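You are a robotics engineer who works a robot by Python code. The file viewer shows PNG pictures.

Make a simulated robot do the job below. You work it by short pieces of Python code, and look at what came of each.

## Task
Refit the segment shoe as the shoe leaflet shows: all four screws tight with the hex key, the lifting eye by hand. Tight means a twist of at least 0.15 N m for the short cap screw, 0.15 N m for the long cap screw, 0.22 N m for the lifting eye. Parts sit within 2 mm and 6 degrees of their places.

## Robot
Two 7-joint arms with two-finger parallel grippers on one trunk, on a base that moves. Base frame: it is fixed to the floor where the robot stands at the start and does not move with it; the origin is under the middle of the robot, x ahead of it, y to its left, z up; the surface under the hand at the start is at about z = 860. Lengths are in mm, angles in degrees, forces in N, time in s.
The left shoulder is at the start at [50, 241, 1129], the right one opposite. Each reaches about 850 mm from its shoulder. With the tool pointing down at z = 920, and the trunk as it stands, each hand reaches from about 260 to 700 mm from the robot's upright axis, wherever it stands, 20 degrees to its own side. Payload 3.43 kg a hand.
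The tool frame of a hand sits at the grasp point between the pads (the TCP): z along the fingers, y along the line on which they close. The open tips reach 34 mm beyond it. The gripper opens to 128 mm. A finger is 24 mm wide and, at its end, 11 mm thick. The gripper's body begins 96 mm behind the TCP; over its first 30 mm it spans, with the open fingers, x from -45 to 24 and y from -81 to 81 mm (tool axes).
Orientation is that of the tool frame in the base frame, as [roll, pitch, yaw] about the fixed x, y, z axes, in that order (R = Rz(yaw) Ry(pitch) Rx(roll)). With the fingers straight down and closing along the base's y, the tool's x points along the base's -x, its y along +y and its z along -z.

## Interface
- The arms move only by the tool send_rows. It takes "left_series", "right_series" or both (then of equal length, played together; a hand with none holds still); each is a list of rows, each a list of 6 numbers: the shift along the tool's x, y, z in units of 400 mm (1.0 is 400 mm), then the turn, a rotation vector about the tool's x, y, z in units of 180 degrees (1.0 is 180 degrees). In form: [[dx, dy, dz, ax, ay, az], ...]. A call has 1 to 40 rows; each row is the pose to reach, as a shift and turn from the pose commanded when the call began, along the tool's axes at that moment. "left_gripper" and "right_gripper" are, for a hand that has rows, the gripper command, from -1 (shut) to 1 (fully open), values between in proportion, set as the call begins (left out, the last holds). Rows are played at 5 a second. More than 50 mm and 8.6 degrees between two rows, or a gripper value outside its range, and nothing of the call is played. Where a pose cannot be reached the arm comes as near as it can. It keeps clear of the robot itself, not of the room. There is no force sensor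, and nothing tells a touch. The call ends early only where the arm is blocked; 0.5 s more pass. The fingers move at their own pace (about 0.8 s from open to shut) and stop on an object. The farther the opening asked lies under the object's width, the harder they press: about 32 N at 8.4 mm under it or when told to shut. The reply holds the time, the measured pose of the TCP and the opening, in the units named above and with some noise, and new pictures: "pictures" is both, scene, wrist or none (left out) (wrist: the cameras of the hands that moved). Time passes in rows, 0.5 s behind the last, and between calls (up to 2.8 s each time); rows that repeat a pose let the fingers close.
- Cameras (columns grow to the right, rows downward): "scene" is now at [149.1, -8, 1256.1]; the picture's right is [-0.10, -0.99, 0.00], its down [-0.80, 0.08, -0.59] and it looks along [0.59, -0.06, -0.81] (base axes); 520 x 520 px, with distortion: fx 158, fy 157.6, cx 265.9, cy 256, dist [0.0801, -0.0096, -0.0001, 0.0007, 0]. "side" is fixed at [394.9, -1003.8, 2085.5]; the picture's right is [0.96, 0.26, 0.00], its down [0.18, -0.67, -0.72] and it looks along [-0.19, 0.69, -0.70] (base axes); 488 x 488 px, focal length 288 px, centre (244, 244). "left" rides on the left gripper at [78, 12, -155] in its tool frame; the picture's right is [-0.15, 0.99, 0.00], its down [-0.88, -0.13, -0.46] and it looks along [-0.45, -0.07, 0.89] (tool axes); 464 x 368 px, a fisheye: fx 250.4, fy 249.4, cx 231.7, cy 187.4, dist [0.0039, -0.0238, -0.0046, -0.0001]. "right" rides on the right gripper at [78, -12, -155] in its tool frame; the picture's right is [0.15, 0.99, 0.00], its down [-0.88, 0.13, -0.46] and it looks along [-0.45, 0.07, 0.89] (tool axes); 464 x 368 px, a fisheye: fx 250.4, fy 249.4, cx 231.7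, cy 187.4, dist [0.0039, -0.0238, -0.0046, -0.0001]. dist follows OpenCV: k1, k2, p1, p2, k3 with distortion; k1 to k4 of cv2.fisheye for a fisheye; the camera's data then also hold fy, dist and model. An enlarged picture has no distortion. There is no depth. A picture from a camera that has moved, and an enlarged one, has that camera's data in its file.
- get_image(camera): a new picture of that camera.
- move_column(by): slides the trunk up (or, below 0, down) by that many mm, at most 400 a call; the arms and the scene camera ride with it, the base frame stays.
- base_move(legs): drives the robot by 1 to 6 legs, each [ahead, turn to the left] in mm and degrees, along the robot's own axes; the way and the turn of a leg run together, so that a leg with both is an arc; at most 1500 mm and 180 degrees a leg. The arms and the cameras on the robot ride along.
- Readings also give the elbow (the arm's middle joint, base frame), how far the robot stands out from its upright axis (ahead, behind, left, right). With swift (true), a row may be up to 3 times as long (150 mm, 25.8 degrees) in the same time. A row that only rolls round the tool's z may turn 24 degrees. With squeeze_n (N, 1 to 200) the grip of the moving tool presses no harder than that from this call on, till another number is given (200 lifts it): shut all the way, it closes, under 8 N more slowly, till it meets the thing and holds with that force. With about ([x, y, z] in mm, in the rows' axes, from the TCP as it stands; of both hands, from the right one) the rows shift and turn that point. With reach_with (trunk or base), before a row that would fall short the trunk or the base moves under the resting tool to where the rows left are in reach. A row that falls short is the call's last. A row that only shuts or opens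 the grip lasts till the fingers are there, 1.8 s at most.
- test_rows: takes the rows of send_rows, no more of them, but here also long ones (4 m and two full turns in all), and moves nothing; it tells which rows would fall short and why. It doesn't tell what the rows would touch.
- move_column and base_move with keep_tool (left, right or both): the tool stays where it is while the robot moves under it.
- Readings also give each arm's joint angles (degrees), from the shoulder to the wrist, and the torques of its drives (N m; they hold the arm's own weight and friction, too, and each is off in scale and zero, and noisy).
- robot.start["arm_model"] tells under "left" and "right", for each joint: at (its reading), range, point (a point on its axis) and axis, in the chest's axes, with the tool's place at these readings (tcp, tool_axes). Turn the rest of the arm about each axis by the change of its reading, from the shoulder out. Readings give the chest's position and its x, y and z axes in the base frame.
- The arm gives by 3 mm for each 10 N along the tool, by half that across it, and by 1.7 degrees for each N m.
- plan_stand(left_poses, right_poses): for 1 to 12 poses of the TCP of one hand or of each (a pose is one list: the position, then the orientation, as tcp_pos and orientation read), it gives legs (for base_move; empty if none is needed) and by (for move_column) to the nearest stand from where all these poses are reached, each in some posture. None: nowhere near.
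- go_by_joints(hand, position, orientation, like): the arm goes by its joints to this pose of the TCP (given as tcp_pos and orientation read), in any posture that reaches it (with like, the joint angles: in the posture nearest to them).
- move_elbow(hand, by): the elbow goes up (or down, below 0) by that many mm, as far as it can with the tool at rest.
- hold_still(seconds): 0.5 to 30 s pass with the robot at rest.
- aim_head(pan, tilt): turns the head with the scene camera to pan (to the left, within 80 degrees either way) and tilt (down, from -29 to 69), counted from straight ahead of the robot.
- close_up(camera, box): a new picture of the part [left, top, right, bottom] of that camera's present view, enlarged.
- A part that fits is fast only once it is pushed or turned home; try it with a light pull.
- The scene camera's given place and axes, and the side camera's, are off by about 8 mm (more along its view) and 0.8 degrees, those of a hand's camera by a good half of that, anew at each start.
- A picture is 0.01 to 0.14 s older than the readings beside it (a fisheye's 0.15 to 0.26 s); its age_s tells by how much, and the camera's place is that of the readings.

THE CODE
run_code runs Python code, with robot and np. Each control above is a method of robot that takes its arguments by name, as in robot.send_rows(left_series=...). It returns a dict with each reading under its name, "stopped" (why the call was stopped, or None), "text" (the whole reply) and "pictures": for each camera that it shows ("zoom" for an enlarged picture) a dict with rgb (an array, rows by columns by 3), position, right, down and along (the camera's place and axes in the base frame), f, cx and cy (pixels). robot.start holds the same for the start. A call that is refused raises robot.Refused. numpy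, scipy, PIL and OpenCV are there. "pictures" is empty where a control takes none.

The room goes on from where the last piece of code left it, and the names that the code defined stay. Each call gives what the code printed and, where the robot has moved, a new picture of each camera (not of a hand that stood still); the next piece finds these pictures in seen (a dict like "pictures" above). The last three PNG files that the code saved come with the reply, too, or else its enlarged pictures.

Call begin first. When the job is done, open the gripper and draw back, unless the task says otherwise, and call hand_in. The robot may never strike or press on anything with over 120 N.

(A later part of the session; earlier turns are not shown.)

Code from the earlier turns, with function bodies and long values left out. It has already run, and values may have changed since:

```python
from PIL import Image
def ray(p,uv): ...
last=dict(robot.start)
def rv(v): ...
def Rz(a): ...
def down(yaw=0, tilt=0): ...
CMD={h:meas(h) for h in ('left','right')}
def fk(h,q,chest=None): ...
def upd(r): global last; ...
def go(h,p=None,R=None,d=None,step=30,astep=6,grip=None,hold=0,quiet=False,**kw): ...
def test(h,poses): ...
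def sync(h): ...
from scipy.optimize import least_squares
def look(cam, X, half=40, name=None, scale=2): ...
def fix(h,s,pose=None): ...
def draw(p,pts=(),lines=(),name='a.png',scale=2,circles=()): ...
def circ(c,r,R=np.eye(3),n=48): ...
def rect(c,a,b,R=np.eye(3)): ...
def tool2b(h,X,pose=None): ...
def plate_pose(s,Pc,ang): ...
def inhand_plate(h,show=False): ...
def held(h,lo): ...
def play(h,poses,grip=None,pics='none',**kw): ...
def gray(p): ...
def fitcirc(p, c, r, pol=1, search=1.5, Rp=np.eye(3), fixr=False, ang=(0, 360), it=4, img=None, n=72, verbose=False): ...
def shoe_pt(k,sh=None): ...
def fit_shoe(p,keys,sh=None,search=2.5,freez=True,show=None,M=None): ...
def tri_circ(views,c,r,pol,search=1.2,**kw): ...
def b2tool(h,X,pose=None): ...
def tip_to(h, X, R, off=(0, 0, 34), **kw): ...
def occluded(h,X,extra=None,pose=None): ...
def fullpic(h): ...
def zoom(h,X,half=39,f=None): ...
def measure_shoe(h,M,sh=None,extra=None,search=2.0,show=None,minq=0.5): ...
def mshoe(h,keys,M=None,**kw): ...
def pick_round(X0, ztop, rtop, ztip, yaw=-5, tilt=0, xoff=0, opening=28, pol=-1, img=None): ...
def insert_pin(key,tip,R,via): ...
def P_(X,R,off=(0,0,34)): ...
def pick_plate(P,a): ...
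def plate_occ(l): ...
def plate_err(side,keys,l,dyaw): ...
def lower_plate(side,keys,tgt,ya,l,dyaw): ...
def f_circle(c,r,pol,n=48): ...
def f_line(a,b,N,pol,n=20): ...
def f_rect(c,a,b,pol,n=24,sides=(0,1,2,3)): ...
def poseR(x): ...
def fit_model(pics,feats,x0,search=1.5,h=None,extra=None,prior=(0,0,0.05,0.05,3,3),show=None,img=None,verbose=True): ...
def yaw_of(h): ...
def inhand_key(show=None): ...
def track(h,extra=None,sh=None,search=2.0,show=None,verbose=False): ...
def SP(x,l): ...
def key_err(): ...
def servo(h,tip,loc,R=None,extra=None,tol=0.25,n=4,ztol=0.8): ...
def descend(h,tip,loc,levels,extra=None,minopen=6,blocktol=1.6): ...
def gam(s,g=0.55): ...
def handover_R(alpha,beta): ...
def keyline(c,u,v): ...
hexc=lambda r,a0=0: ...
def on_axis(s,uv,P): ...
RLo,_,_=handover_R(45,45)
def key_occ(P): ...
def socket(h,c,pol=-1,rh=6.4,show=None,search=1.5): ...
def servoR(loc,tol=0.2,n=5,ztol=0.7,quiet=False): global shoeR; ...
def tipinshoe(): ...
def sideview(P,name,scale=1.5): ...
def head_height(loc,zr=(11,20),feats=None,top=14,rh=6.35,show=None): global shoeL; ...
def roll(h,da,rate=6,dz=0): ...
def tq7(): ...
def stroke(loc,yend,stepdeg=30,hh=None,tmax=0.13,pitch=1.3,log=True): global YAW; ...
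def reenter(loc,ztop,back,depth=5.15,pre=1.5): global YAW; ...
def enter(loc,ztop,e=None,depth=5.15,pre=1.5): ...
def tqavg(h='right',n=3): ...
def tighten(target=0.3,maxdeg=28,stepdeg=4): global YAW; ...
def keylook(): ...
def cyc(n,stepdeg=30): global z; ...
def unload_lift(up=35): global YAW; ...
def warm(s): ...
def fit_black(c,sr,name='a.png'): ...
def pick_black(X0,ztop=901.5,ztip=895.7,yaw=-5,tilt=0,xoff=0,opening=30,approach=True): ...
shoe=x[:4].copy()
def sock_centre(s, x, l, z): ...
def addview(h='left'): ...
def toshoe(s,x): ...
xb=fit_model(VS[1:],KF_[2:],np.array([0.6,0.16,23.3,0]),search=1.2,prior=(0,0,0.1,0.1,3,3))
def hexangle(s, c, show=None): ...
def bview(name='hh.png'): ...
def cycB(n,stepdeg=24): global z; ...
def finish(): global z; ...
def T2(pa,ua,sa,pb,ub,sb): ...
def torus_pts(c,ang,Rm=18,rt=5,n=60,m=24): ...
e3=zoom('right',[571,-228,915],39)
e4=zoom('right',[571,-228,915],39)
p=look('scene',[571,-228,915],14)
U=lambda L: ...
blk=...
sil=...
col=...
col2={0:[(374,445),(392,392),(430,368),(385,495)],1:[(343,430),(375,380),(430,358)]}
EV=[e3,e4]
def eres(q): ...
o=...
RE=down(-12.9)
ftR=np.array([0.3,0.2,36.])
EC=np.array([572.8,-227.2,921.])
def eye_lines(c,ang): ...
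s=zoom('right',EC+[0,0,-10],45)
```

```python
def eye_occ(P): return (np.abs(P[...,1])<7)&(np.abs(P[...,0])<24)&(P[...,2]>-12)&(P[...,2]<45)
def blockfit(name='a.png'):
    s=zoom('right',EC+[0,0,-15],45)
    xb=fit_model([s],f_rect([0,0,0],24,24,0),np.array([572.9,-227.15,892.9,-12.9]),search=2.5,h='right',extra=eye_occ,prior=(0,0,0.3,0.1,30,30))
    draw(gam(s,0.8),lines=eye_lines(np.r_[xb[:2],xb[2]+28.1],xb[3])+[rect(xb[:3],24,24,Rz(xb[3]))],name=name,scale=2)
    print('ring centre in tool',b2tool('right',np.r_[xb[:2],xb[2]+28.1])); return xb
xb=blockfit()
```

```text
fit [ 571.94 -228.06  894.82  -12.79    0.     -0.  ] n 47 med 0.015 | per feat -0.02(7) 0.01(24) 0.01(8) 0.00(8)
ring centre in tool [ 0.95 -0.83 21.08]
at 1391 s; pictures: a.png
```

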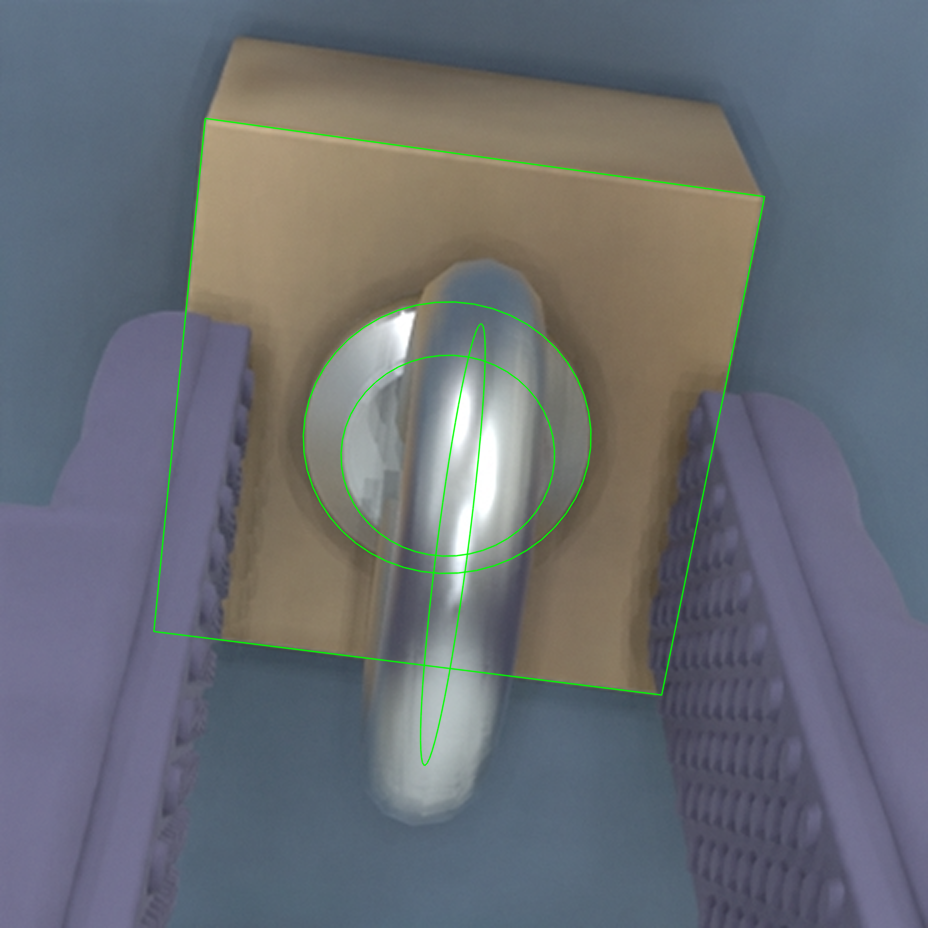

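```python
for k in range(3):
    l=b2tool('right',np.r_[xb[:2],xb[2]+28.1]); e=l-np.array([0.3,0.2,19.6])
    if np.abs(e[:2]).max()<0.4 and abs(e[2])<0.8: break
    go('right',d=RE@e*0.85,step=2,hold=2,quiet=True); xb=blockfit()
eyeL=b2tool('right',np.r_[xb[:2],xb[2]+28.1])
go('right',grip=0,hold=5); held('right',6)
go('right',d=[0,0,8],step=1.5,hold=2); held('right',6)
s=zoom('right',EC+[0,0,-15],45); draw(gam(s,0.8),lines=[rect(xb[:3],24,24,Rz(xb[3]))],name='a.png',scale=1.5)
p=look('scene',[571,-228,915],14); draw(gam(p,0.7),name='b.png',scale=1.5)
```

```text
fit [ 572.39 -227.92  894.59  -12.73    0.      0.  ] n 45 med 0.016 | per feat -0.02(7) 0.01(24) 0.02(7) 0.01(7)
ring centre in tool [-0.01  0.29 20.05]
right t 1393.3 pos [ 571.1 -228.4  941.2] ori [-179.8   -0.2  167. ] open 9.6 | meas-cmd [-1.21 -0.21 -1.54] [-0.15  0.24 -0.1 ] 
   q [ 101.5   30.3 -105.6   73.6  102.4  -83.9   53.6] tq [14.11 -0.77  5.96 -1.73 -0.09 -0.11  0.01] stopped None
right t 1395.0 pos [ 572.1 -229.   951.1] ori [-179.8   -0.2  167. ] open 9.6 | meas-cmd [-0.21 -0.81  0.36] [-0.15  0.24 -0.1 ] 
   q [ 102.3   30.4 -105.1   73.5  102.7  -85.    53.6] tq [14.78 -0.99  6.42 -1.78  0.   -0.11 -0.02] stopped None
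at 1395 s; pictures: scene, right, side, a.png, b.png
```

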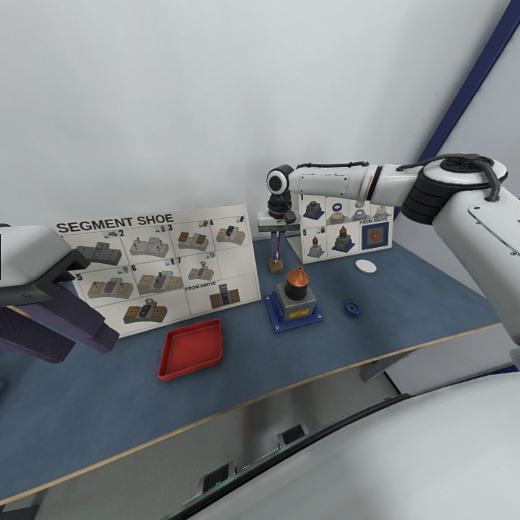

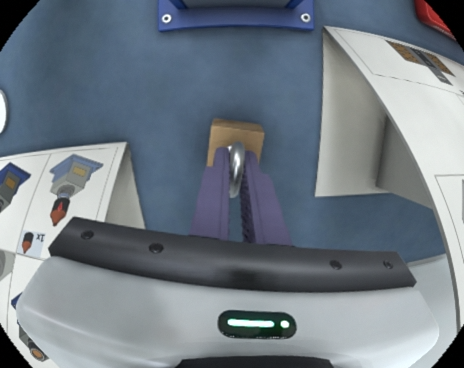

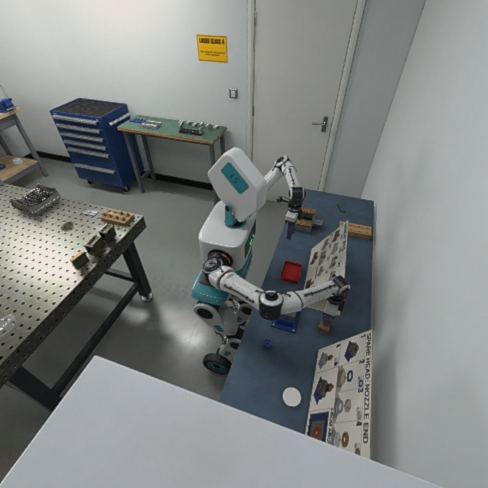

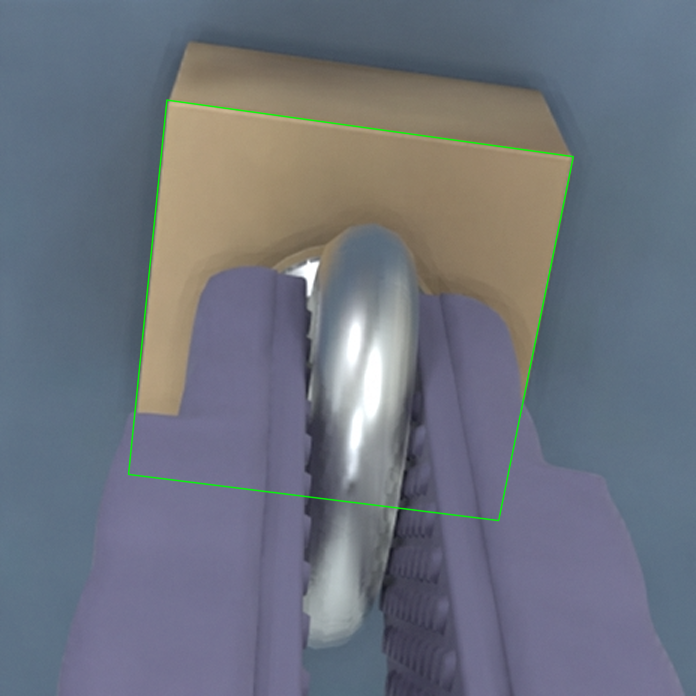

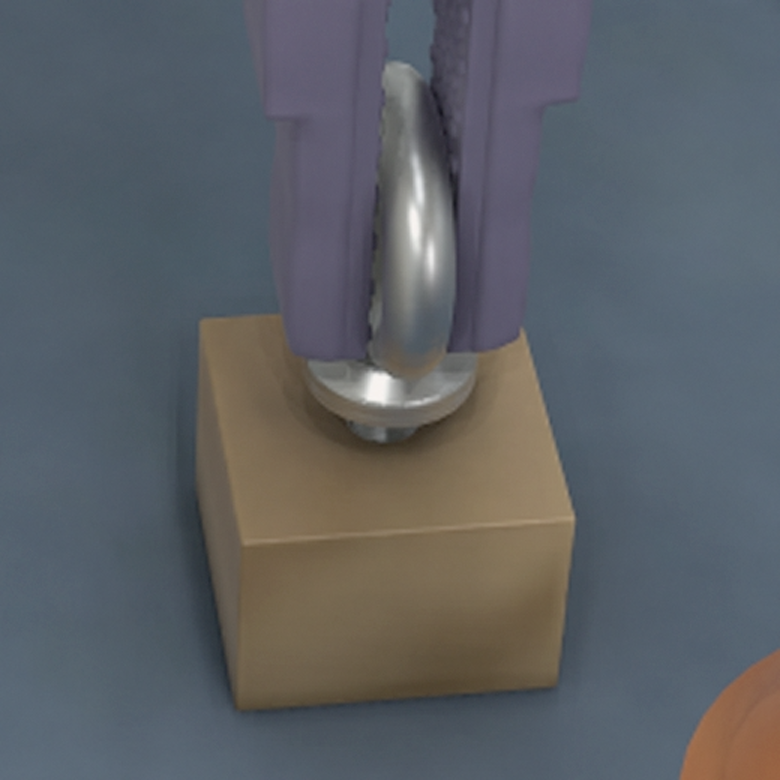

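```python
go('right',d=[0,0,18],step=2,hold=1,quiet=True); held('right',6)
p=look('scene',[571,-228,925],14); draw(gam(p,0.7),name='b.png',scale=1.2)
go('right',d=[0,-4,100],step=10,quiet=True); held('right',6)
go('right',[545,-238,1170],step=15,hold=3); held('right',6)
p=look('scene',tool2b('right',[0,0,35]),18); draw(gam(p,0.7),name='a.png',scale=1.5)
p=look('side',tool2b('right',[0,0,35]),12); draw(gam(p,0.7),name='c.png',scale=1.5)
```

```text
right t 1402.0 pos [ 545.4 -237.3 1169. ] ori [-179.8   -0.2  167. ] open 9.6 | meas-cmd [ 0.4  0.7 -1. ] [-0.15  0.24 -0.1 ] 
   q [ 122.    26.1  -98.9   60.6  112.7 -108.9   48.4] tq [12.92 -1.88  5.01 -2.33 -0.02  0.    0.02] stopped None
at 1402 s; pictures: scene, right, side, b.png, a.png, c.png
```

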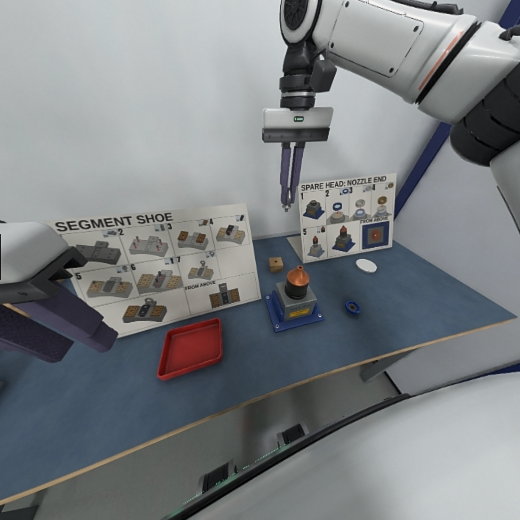

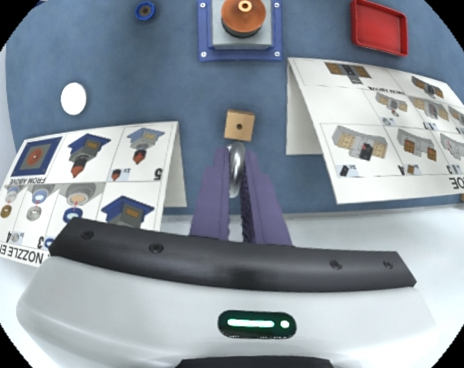

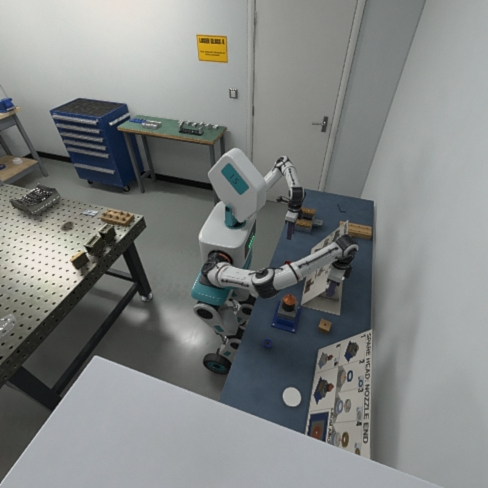

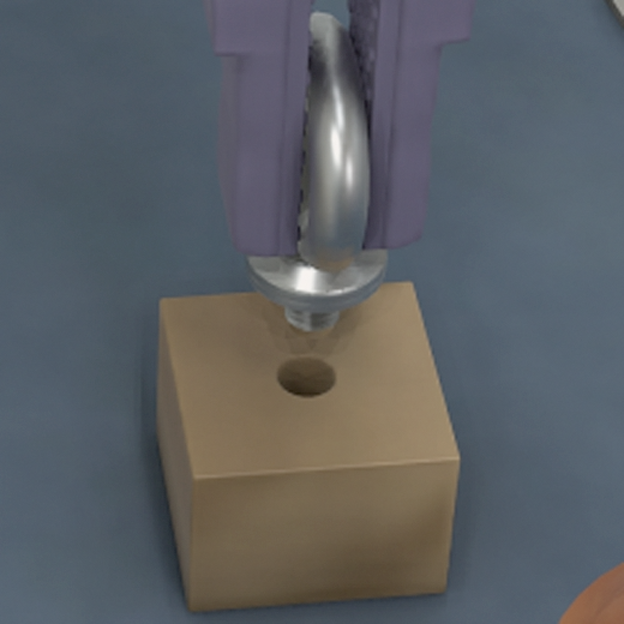

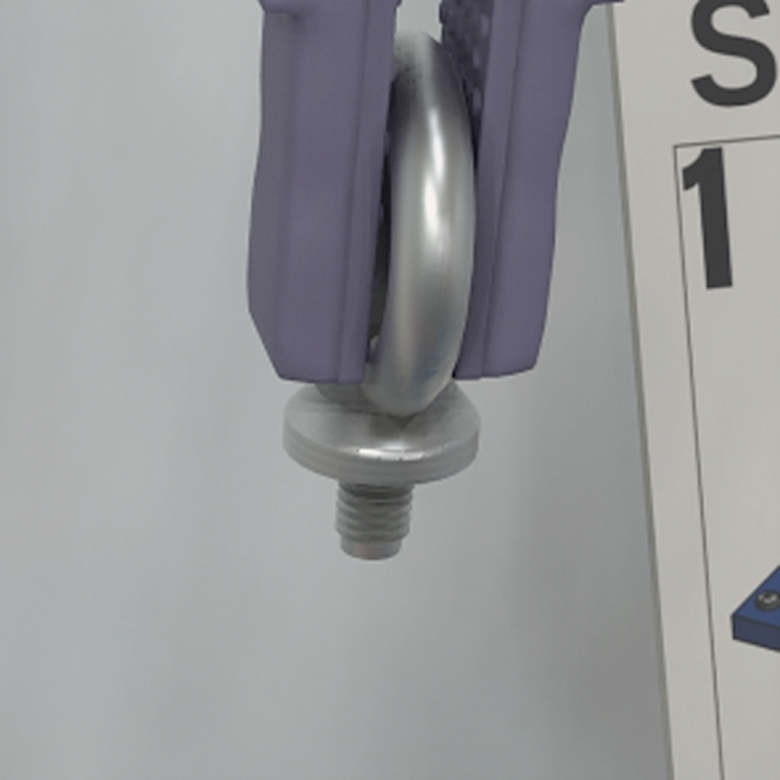

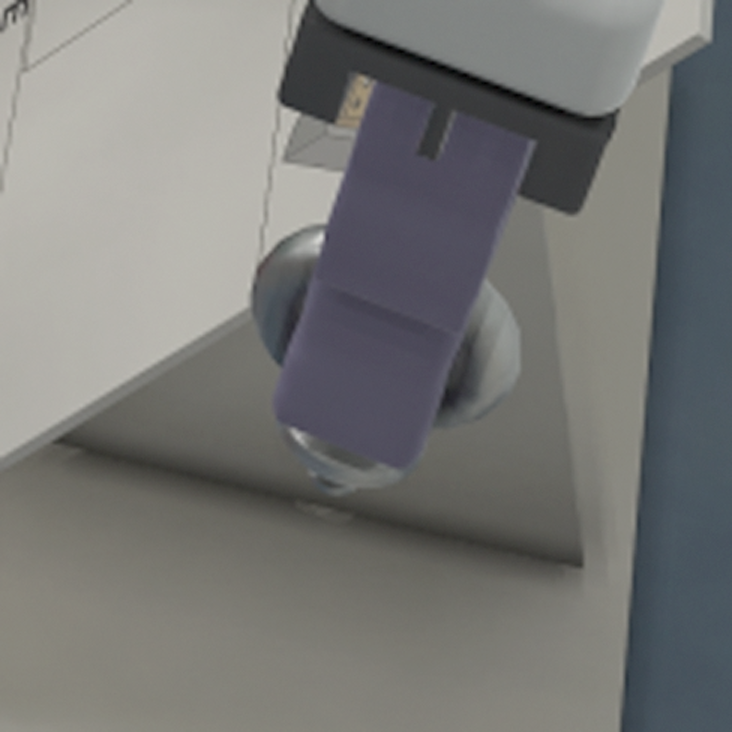

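```python
go('right',[345,-185,1150],down(0),step=20,astep=5); held('right',6); print(last['stands out'],last['right_elbow'],last['left_elbow'])
r=upd(robot.aim_head(pan=22,tilt=48))
r=upd(robot.base_move(legs=[[-145,0],[0,-91.5]])); print(r['stopped'],r['robot x, y, heading'])
x0,y0,h0=r['robot x, y, heading']
if r['stopped'] is None:
    r=upd(robot.base_move(legs=[[float(-(725-y0)/abs(np.sin(np.radians(h0)))),0]])); print(r['stopped'],r['robot x, y, heading'])
sync('left');sync('right'); held('right',6)
```

```text
right t 1404.7 pos [ 344.8 -186.9 1150.5] ori [-179.9   -0.3  180. ] open 9.6 | meas-cmd [-0.2 -1.9  0.5] [-0.1  0.3  0. ] 
   q [ 129.9   42.   -90.4  111.5  128.1 -102.8   73.2] tq [ 8.33 -2.76  4.79 -4.32  0.08 -0.04 -0.05] stopped None
[378.0, 280.0, 523.0, 492.0] [248.2, -462.4, 1307.8] [228.9, 430.2, 1303.5]
None [-129.7, -20.6, -90.6]
None [-119.8, 726.8, -90.3]
at 1415 s; pictures: scene, right, left, side
```

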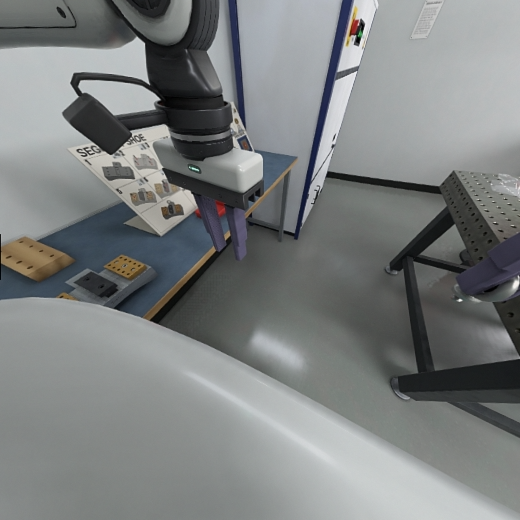

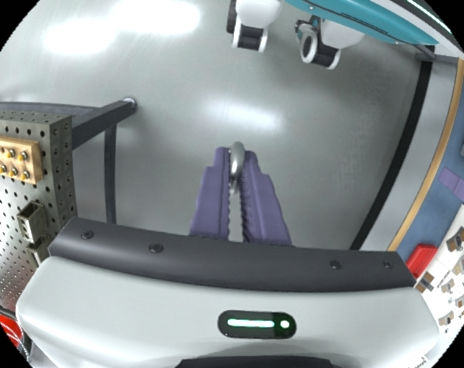

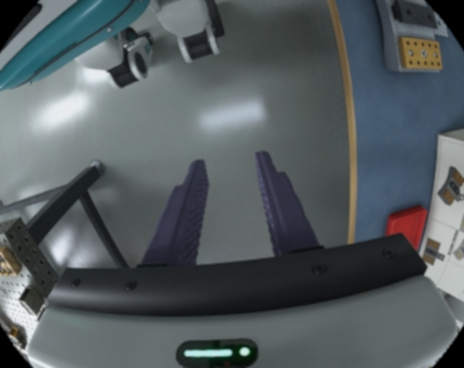

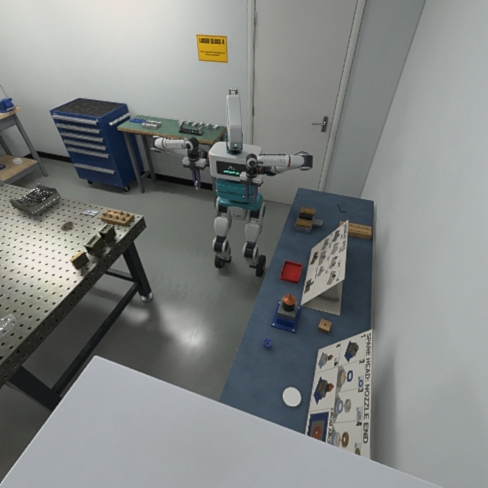

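```python
r=upd(robot.base_move(legs=[[0,60.0],[208,0]])); print(r['stopped'],r['robot x, y, heading'])
sync('left');sync('right'); held('right',6); print(CMD['left'][0],CMD['right'][0],yaw_of('left'),yaw_of('right'),last['chest position'])
```

```text
None [60.7, 621.5, -30.3]
[ 420.2  619.  1090.7] [ 260.3  319.  1151.7] -37.90000000000001 -29.59999999999999 [54.8, 623.2, 1151.4]
at 1420 s; pictures: scene, right, left, side
```

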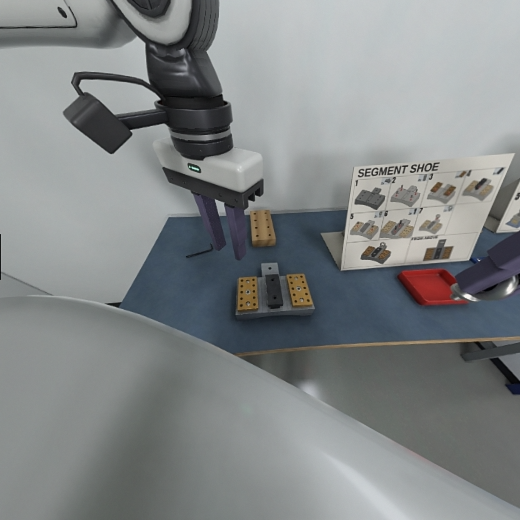

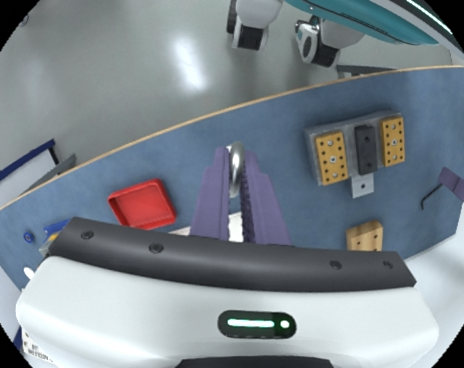

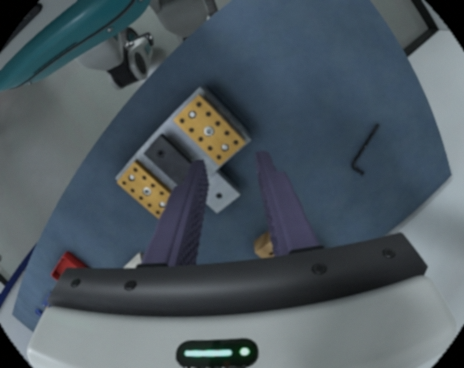

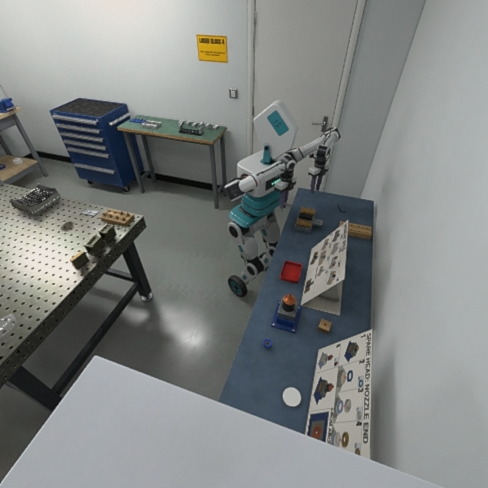

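```python
x=track('left',sh=shoe,search=4,verbose=True,show='b.png'); x=track('left',sh=x[:4],search=2,verbose=True); shoe=x[:4].copy(); shoeL=shoe.copy()
pO=np.array([592,625,962.])
test('left',[(np.array([560,660,1060.]),down(0,20)),(pO,RLo)])
go('left',[560,660,1060],down(0,20),step=25,astep=6,grip=128,quiet=True)
go('left',pO,RLo,step=15,astep=6,hold=1)
tipE=np.array([0.1,0.25,62.])
H=shoe_pt([90,0,-10]); print(H)
test('right',[P_([400,400,1050],down(0),tipE),P_(H+[0,0,70],down(60),tipE)])
tip_to('right',[400,400,1050],down(0),off=tipE,step=22,astep=6,quiet=True)
tip_to('right',H+[0,0,70],down(60),off=tipE,step=18,astep=6,hold=3); held('right',6); YAW=60
test('right',[P_(H+[0,0,-12],down(y),tipE) for y in (90,120,150,180,200)])
test('right',[P_(H+[0,0,-12],down(y),tipE) for y in (30,0,-30,-60,-80)])
sideview(tool2b('right',[0,0,40]),'a.png')
```

```text
fit [397.77 527.29 901.48  -2.53  -0.2   -0.25] n 549 med 0.095 | per feat -0.12(24) -0.10(24) -0.14(24) -0.09(48) -0.15(24) -0.14(48) -0.06(9) -0.15(27) - - -0.06(48) -0.02(24) -0.04(48) -0.02(24) -0.09(48) -0.02(24) -0.06(33) -0.02(24) -0.10(24) -0.10(24)
fit [397.67 527.31 901.57  -2.57  -0.14  -0.19] n 548 med 0.098 | per feat -0.12(24) -0.10(24) -0.08(24) -0.14(48) -0.10(24) -0.10(48) 0.02(9) -0.14(31) - - -0.02(39) -0.06(24) -0.10(48) -0.04(24) -0.06(48) -0.05(24) -0.06(37) -0.04(24) -0.04(24) -0.06(24)
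every row is in reach
left t 1426.8 pos [592.1 623.7 962.7] ori [179.9  45.2  44.7] open 128.2 | meas-cmd [ 0.1 -1.3  0.7] [-0.19  0.09 -0.23] 
   q [ 90.9  61.4 -95.1  79.2 136.5 -85.1 -91.2] tq [13.19  0.29  6.21 -0.29  1.05 -0.17 -0.09] stopped None
[487.58 523.28 891.57]
every row is in reach
right t 1431.5 pos [ 489.2  522.6 1022.9] ori [-179.8    0.1 -120. ] open 9.6 | meas-cmd [ 1.35 -0.64 -0.67] [-0.01 -0.22 -0.  ] 
   q [105.5 -12.1 -89.4  64.1 104.6 -94.  -13.4] tq [12.74  2.18  5.92 -2.03  0.04 -0.06  0.08] stopped None
every row is in reach
every row is in reach
at 1432 s; pictures: scene, right, left, side, b.png, a.png
```

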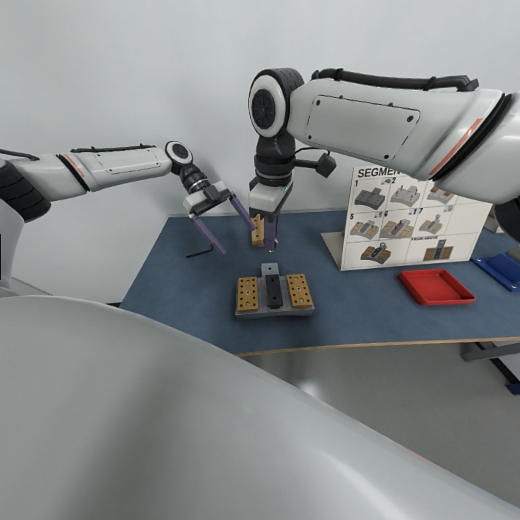

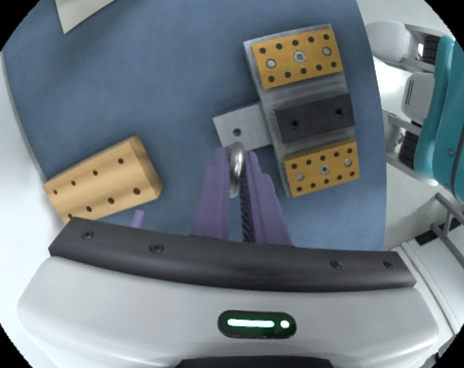

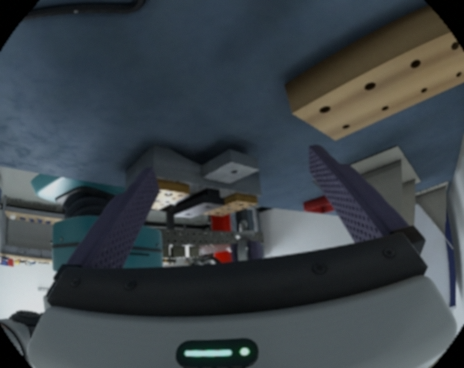

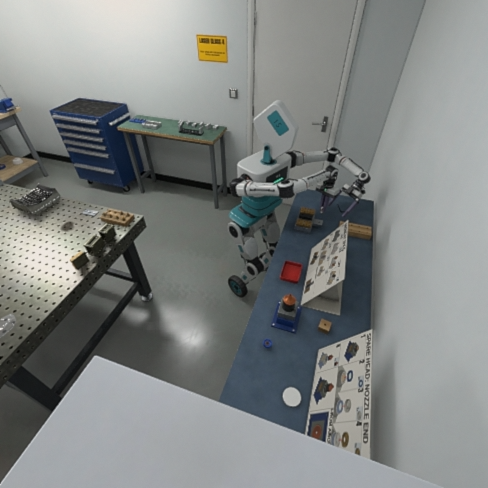

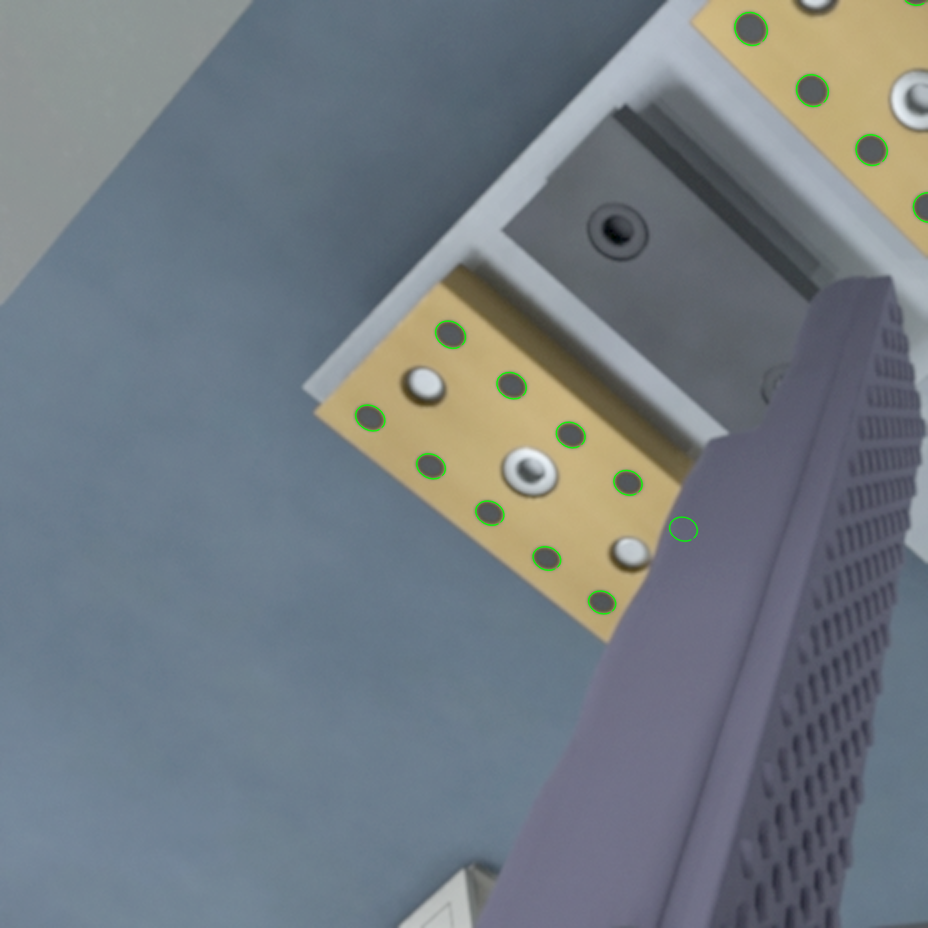

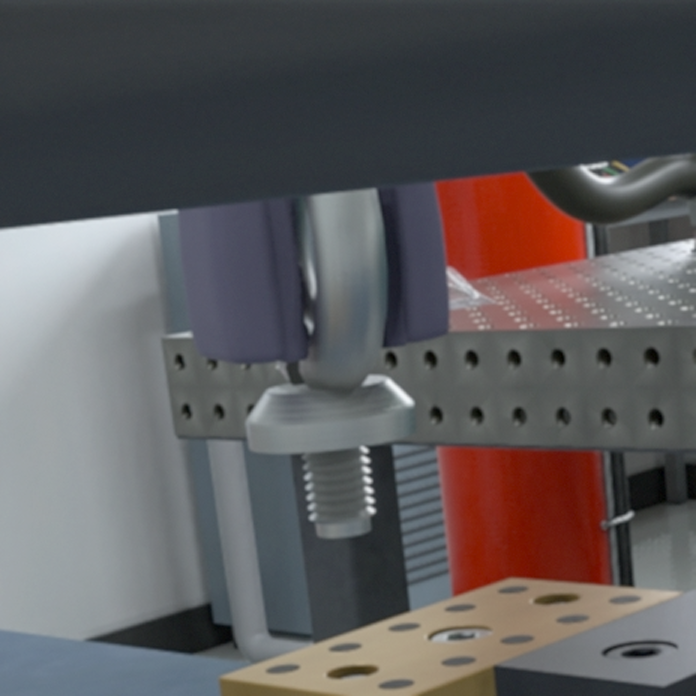

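```python
roll('right',46,12); YAW=106
shoeR=np.r_[shoe[:3],-3.6]
def trackE(search=2.5):
    global shoeR
    x=track('right',eye_occ,sh=shoeR,search=search); shoeR=x[:4].copy(); return x
def servoE(l3,tip,tol=0.3,n=4,ztol=0.7):
    for k in range(n+1):
        x=trackE(); e=SP(x,l3)-tool2b('right',tip); print('  shoe',x,'err',e)
        if (np.abs(e[:2]).max()<tol and abs(e[2])<ztol) or k==n: return x,e
        go('right',d=e*(1 if np.linalg.norm(e)>1.2 else 0.7),step=6,hold=2,quiet=True)
go('right',d=[0,0,-25],step=8,hold=2,quiet=True)
x=trackE(4); x=trackE(); print(x)
s=zoom('right',SP(x,[90,0,-10]),39); c,r,q=fitcirc(s,SP(x,[90,0,-10]),5.2,0,1.2,ang=(200,380),verbose=True); print((c-x[:3])@poseR(x))
draw(gam(s,0.8),lines=[circ(SP(x,[90,0,-10]),5.2)],name='c.png',scale=1.5)
x,e=servoE([90,0,-6.5],tipE,n=3)
sideview(SP(x,[90,0,0]),'a.png',2)
p=look('scene',SP(x,[90,0,0]),13); draw(gam(p,0.8),name='b.png',scale=1.5)
```

```text
[394.27 528.46 903.88  -3.98  -0.12   0.32]
circle [483.98 522.42 893.39] r 5.04 inl 0.93
[ 89.98   0.23 -10.  ]
  shoe [394.35 528.44 903.87  -3.98  -0.19   0.3 ] err [ -3.54  -0.91 -39.65]
  shoe [394.74 529.16 904.61  -3.94  -0.19   0.37] err [0.39 0.78 0.63]
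  shoe [394.92 528.66 904.16  -3.97  -0.15   0.3 ] err [ 0.3  -0.3  -0.15]
at 1437 s; pictures: scene, right, side, c.png, a.png, b.png
```

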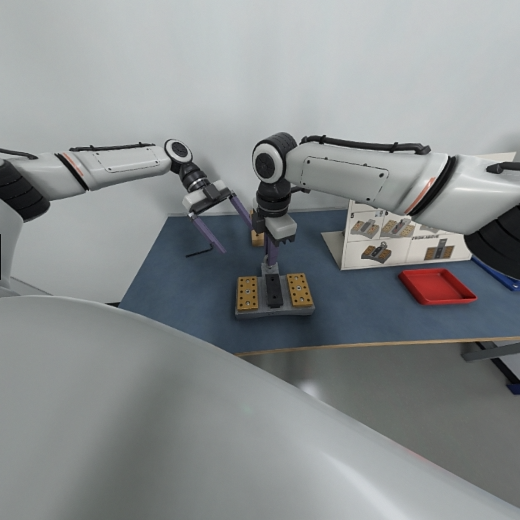

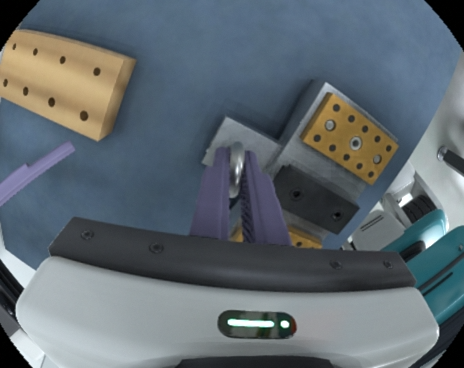

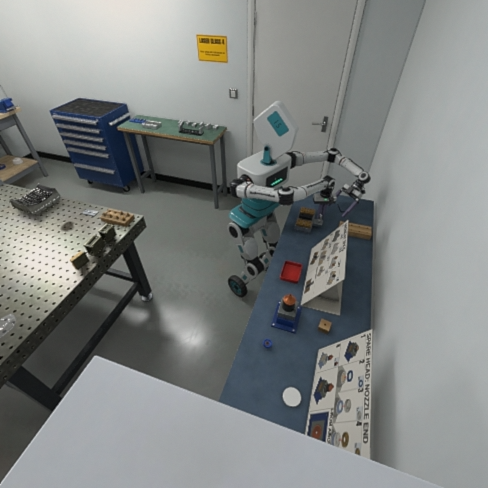

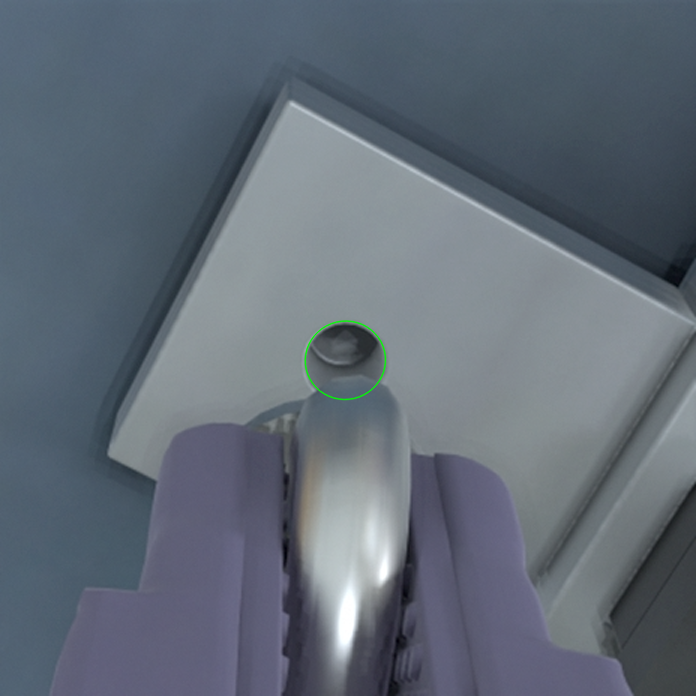

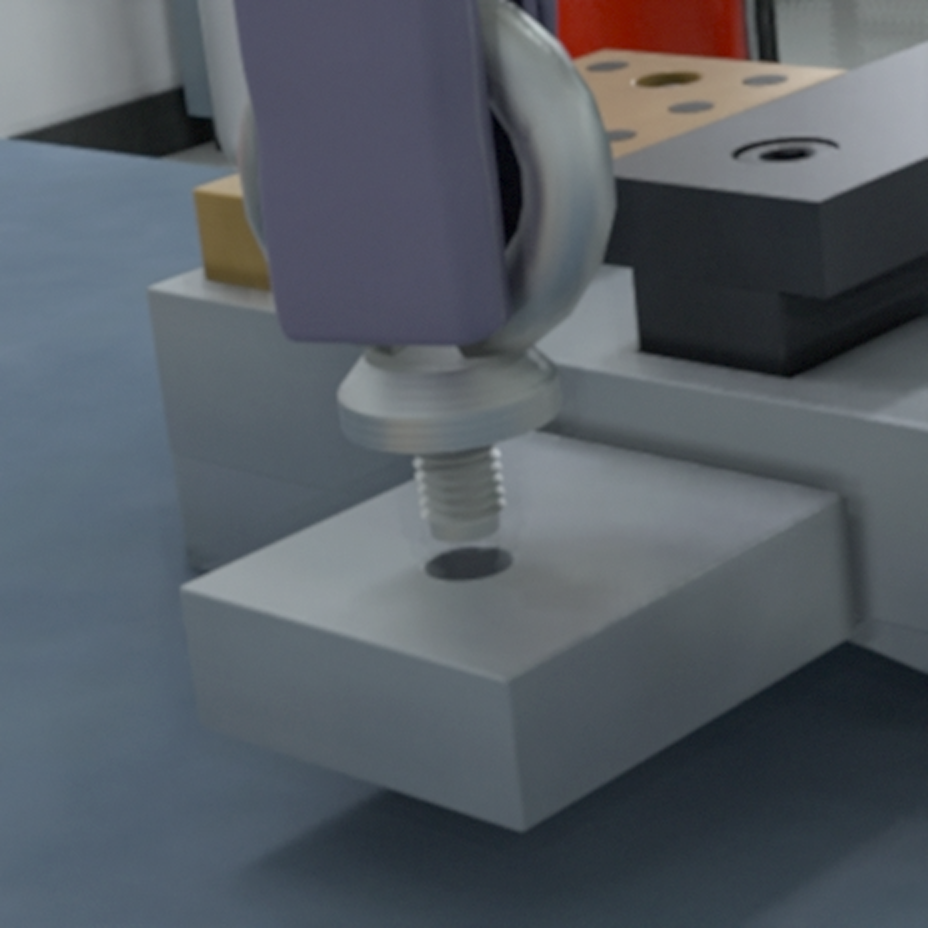

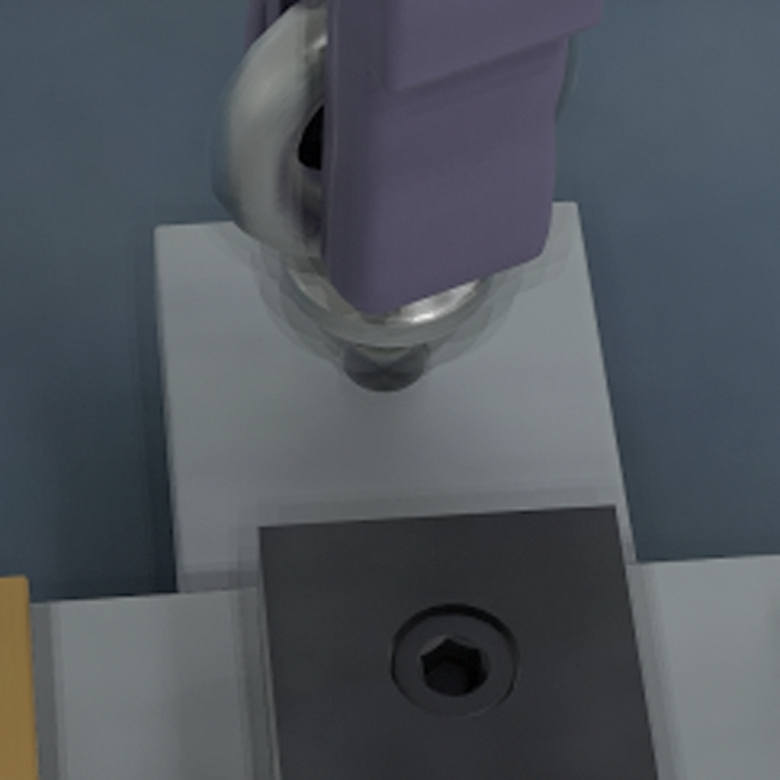

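```python
def tipE_in():
    x=trackE(); return (tool2b('right',tipE)-x[:3])@poseR(x),x
def eview():
    s=zoom('left',shoe_pt([90,0,0],shoeL),39); im=draw(gam(s,0.7),name=None,scale=2)[::-1,::-1]
    return im[280:640,290:650].copy()
ims=[]; zc=-6.5+0.15
for zt in (-11,-13.5,-16,-18,-20):
    go('right',d=[0,0,zt-zc],step=1,hold=2,quiet=True); zc=zt; held('right',6)
    l,x=tipE_in(); print(zt,l,'lag %.2f'%(l[2]-zt),last['right_joint torques']); ims.append(eview())
    if l[2]-zt>1.0: break
Image.fromarray(np.hstack(ims)).save('a.png')
```

```text
-11 [ 90.45   0.11 -10.32] lag 0.68 [12.5, 0.93, 6.29, -1.35, -0.01, -0.02, 0.01]
-13.5 [ 89.88   0.   -13.79] lag -0.29 [13.04, 0.57, 6.3, -1.83, -0.51, 0.29, 0.02]
-16 [ 89.94  -0.26 -15.55] lag 0.45 [12.29, 1.13, 6.15, -1.12, -0.14, 0.1, 0.02]
-18 [ 89.46   0.26 -18.19] lag -0.19 [13.53, 1.29, 6.44, -2.01, -0.82, 0.46, 0.11]
-20 [ 89.3    0.26 -18.51] lag 1.49 [12.33, 1.08, 5.47, -1.77, -0.6, 0.48, 0.03]
at 1442 s; pictures: scene, right, side, a.png
```

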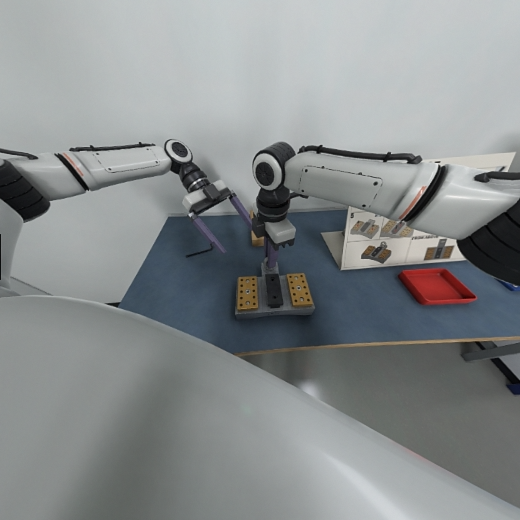

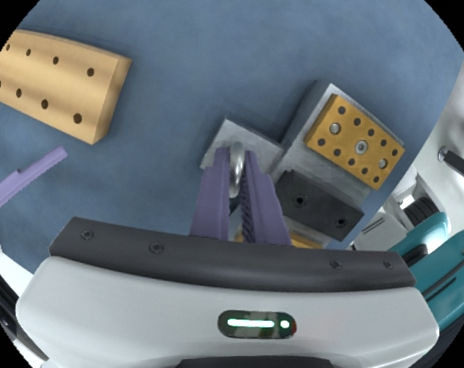

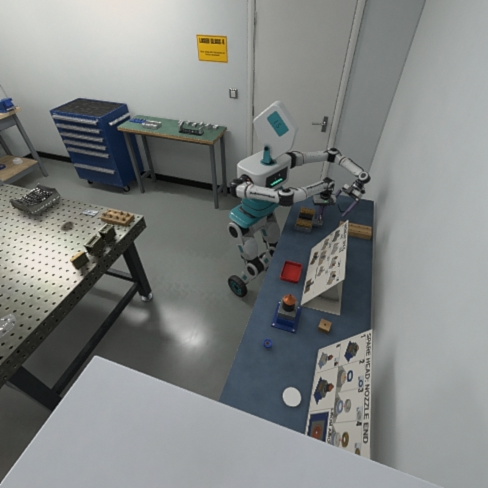

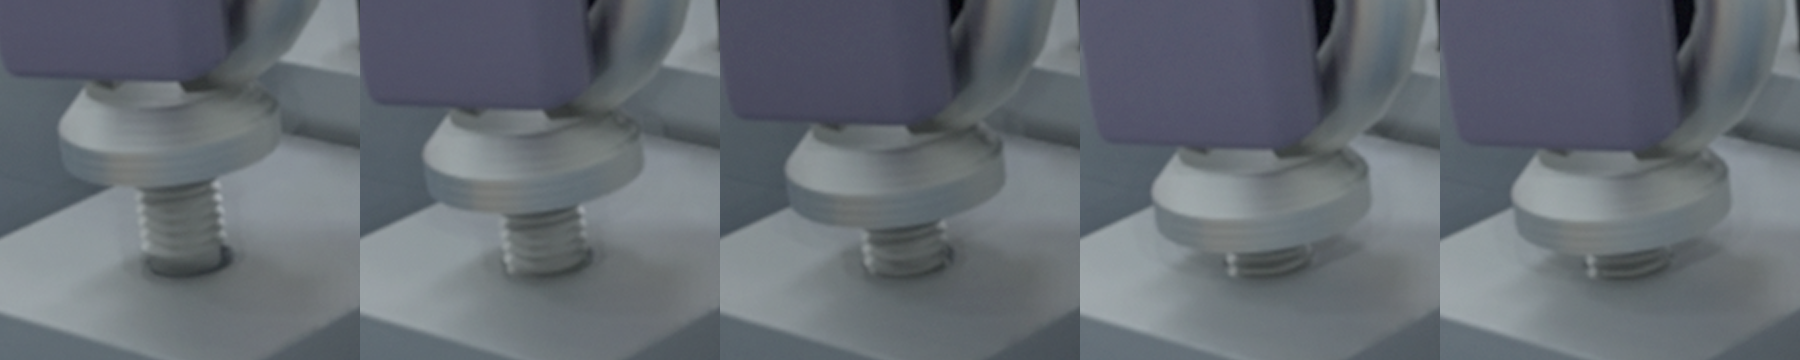

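```python
def sideforce(h='right',zc=55):
    q=np.array(last[h+'_joint angles']); t=np.array(last[h+'_joint torques'])
    def pt(q):
        o=fk(h,q); return o[0]+o[1]@np.array([0,0,zc])
    J=np.array([(pt(q+0.5*np.eye(7)[i])-pt(q-0.5*np.eye(7)[i]))/np.radians(1)/1000 for i in (4,5)])
    return np.linalg.solve(J[:,:2],t[4:6])   # force that the hand exerts, N
print(sideforce())
```

```text
[ 2.64 -0.11]
at 1442 s; pictures: none, as the robot has not moved
```

```python
def estroke(deg,stepdeg=20,tmax=0.15,pitch=1.5,log=True):
    global YAW
    done=0
    while done<deg-0.1:
        da=min(stepdeg,deg-done); F=sideforce(); d=-0.12*F*(np.linalg.norm(F)>2.0); n=np.linalg.norm(d); d=d*min(1,0.6/max(n,1e-6))
        P,R=CMD['right']; m=int(np.ceil(da/6))
        play('right',[(P+np.r_[d,-pitch*da/360]*k/m,Rz(-da*k/m)@R) for k in range(1,m+1)])
        YAW-=da; done+=da; held('right',6); t=tq7(); o=last['right_opening']
        if log: print('  yaw %.0f tq %.2f op %.1f F %s |'%(YAW,t,o,sideforce().round(1)),end='')
        if t>tmax or o>11: print(' <- resistance'); return False
    print(); return True
i0=eview()
go('right',d=[-0.5,0,0],hold=1,quiet=True)
r=estroke(180); ETOT=180
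print(last['right_joint angles']); print(tipE_in())
Image.fromarray(np.hstack([i0,eview()])).save('a.png')
```

```text
yaw 86 tq 0.08 op 9.9 F [3.1 0.8] |  yaw 66 tq 0.10 op 9.9 F [-0.5 -1.6] |  yaw 46 tq 0.09 op 9.9 F [-0.4 -0.6] |  yaw 26 tq 0.08 op 9.9 F [-0.5 -0.7] |  yaw 6 tq 0.10 op 9.9 F [-1.3 -2.2] |  yaw -14 tq 0.08 op 9.9 F [-0.3 -0.8] |  yaw -34 tq 0.11 op 9.9 F [-0.9 -1.9] |  yaw -54 tq 0.07 op 9.9 F [-0.4 -0.3] |  yaw -74 tq 0.09 op 9.9 F [-1. -2.] |
[105.1, -11.9, -102.1, 68.8, 109.3, -81.7, 121.7]
(array([ 90.55,   0.46, -19.26]), array([393.66, 532.31, 901.85,  -5.88,  -0.13,  -0.23]))
at 1453 s; pictures: scene, right, side, a.png
```

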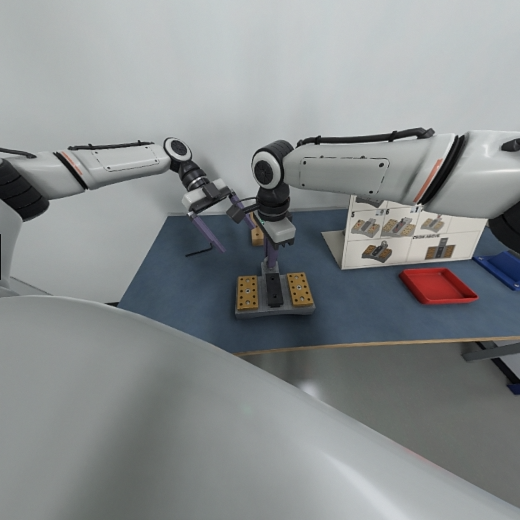

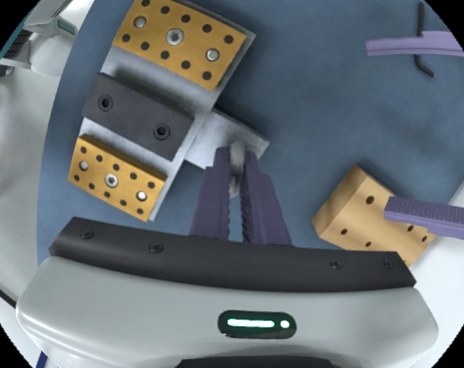

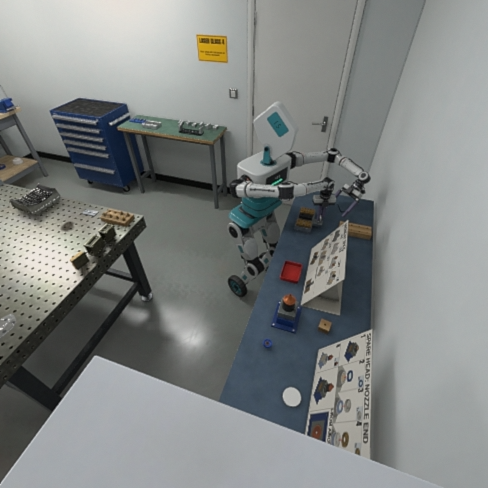

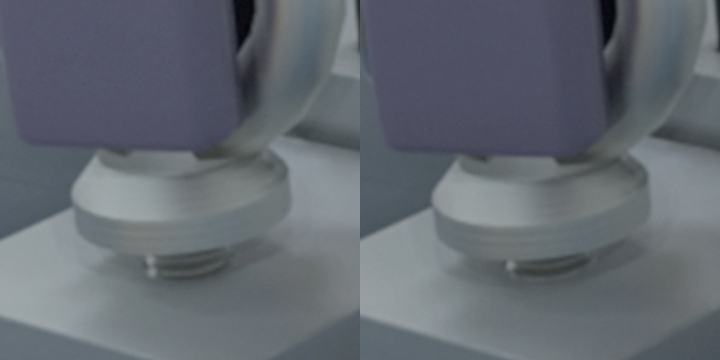

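```python
zE=-19.3
def regripE(back=180,l=(89.2,0.3)):
    global YAW
    go('right',grip=32,hold=3,quiet=True)
    go('right',d=[0,0,49],step=12,quiet=True)
    roll('right',back,20); YAW+=back
    go('right',d=[0,0,-44],step=9,hold=2,quiet=True)
    x,e=servoE([l[0],l[1],zE],tipE,tol=0.4,n=2,ztol=0.9)
    go('right',grip=0,hold=5,quiet=True); held('right',8)
    go('right',d=[0,0,-0.5],hold=0,quiet=True)
    print('  gripped',last['right_opening'],'F',sideforce().round(1),'tq',tq7())
regripE()
r=estroke(180); ETOT+=180; zE-=0.75
print(tipE_in())
Image.fromarray(np.hstack([i0,eview()])).save('a.png')
```

```text
shoe [394.74 529.1  904.53  -4.09   0.02   0.12] err [ 0.27 -0.08 -2.93]
  shoe [393.87 529.21 903.72  -4.07   0.02   0.19] err [-0.89  0.16 -0.92]
  shoe [394.56 529.29 904.45  -4.09  -0.03   0.15] err [0.7  0.03 0.8 ]
  gripped 9.5 F [-2.1 -0.9] tq 0.03
  yaw 86 tq 0.08 op 9.5 F [-2.3 -0.3] |  yaw 66 tq 0.11 op 9.5 F [-0.8 -0.6] |  yaw 46 tq 0.07 op 9.5 F [-0.6 -0.1] |  yaw 26 tq 0.07 op 9.5 F [ 0.  -0.1] |  yaw 6 tq 0.09 op 9.5 F [-0.1  0.2] |  yaw -14 tq 0.08 op 9.5 F [-0.1  0.2] |  yaw -34 tq 0.06 op 9.5 F [-0.3  0.1] |  yaw -54 tq 0.07 op 9.5 F [-1.4 -1.8] |  yaw -74 tq 0.06 op 9.5 F [-0.5  0.3] |
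(array([ 90.53,   0.07, -20.6 ]), array([393.52, 530.76, 902.83,  -4.45,   0.24,  -0.43]))
at 1473 s; pictures: scene, side, a.png
```

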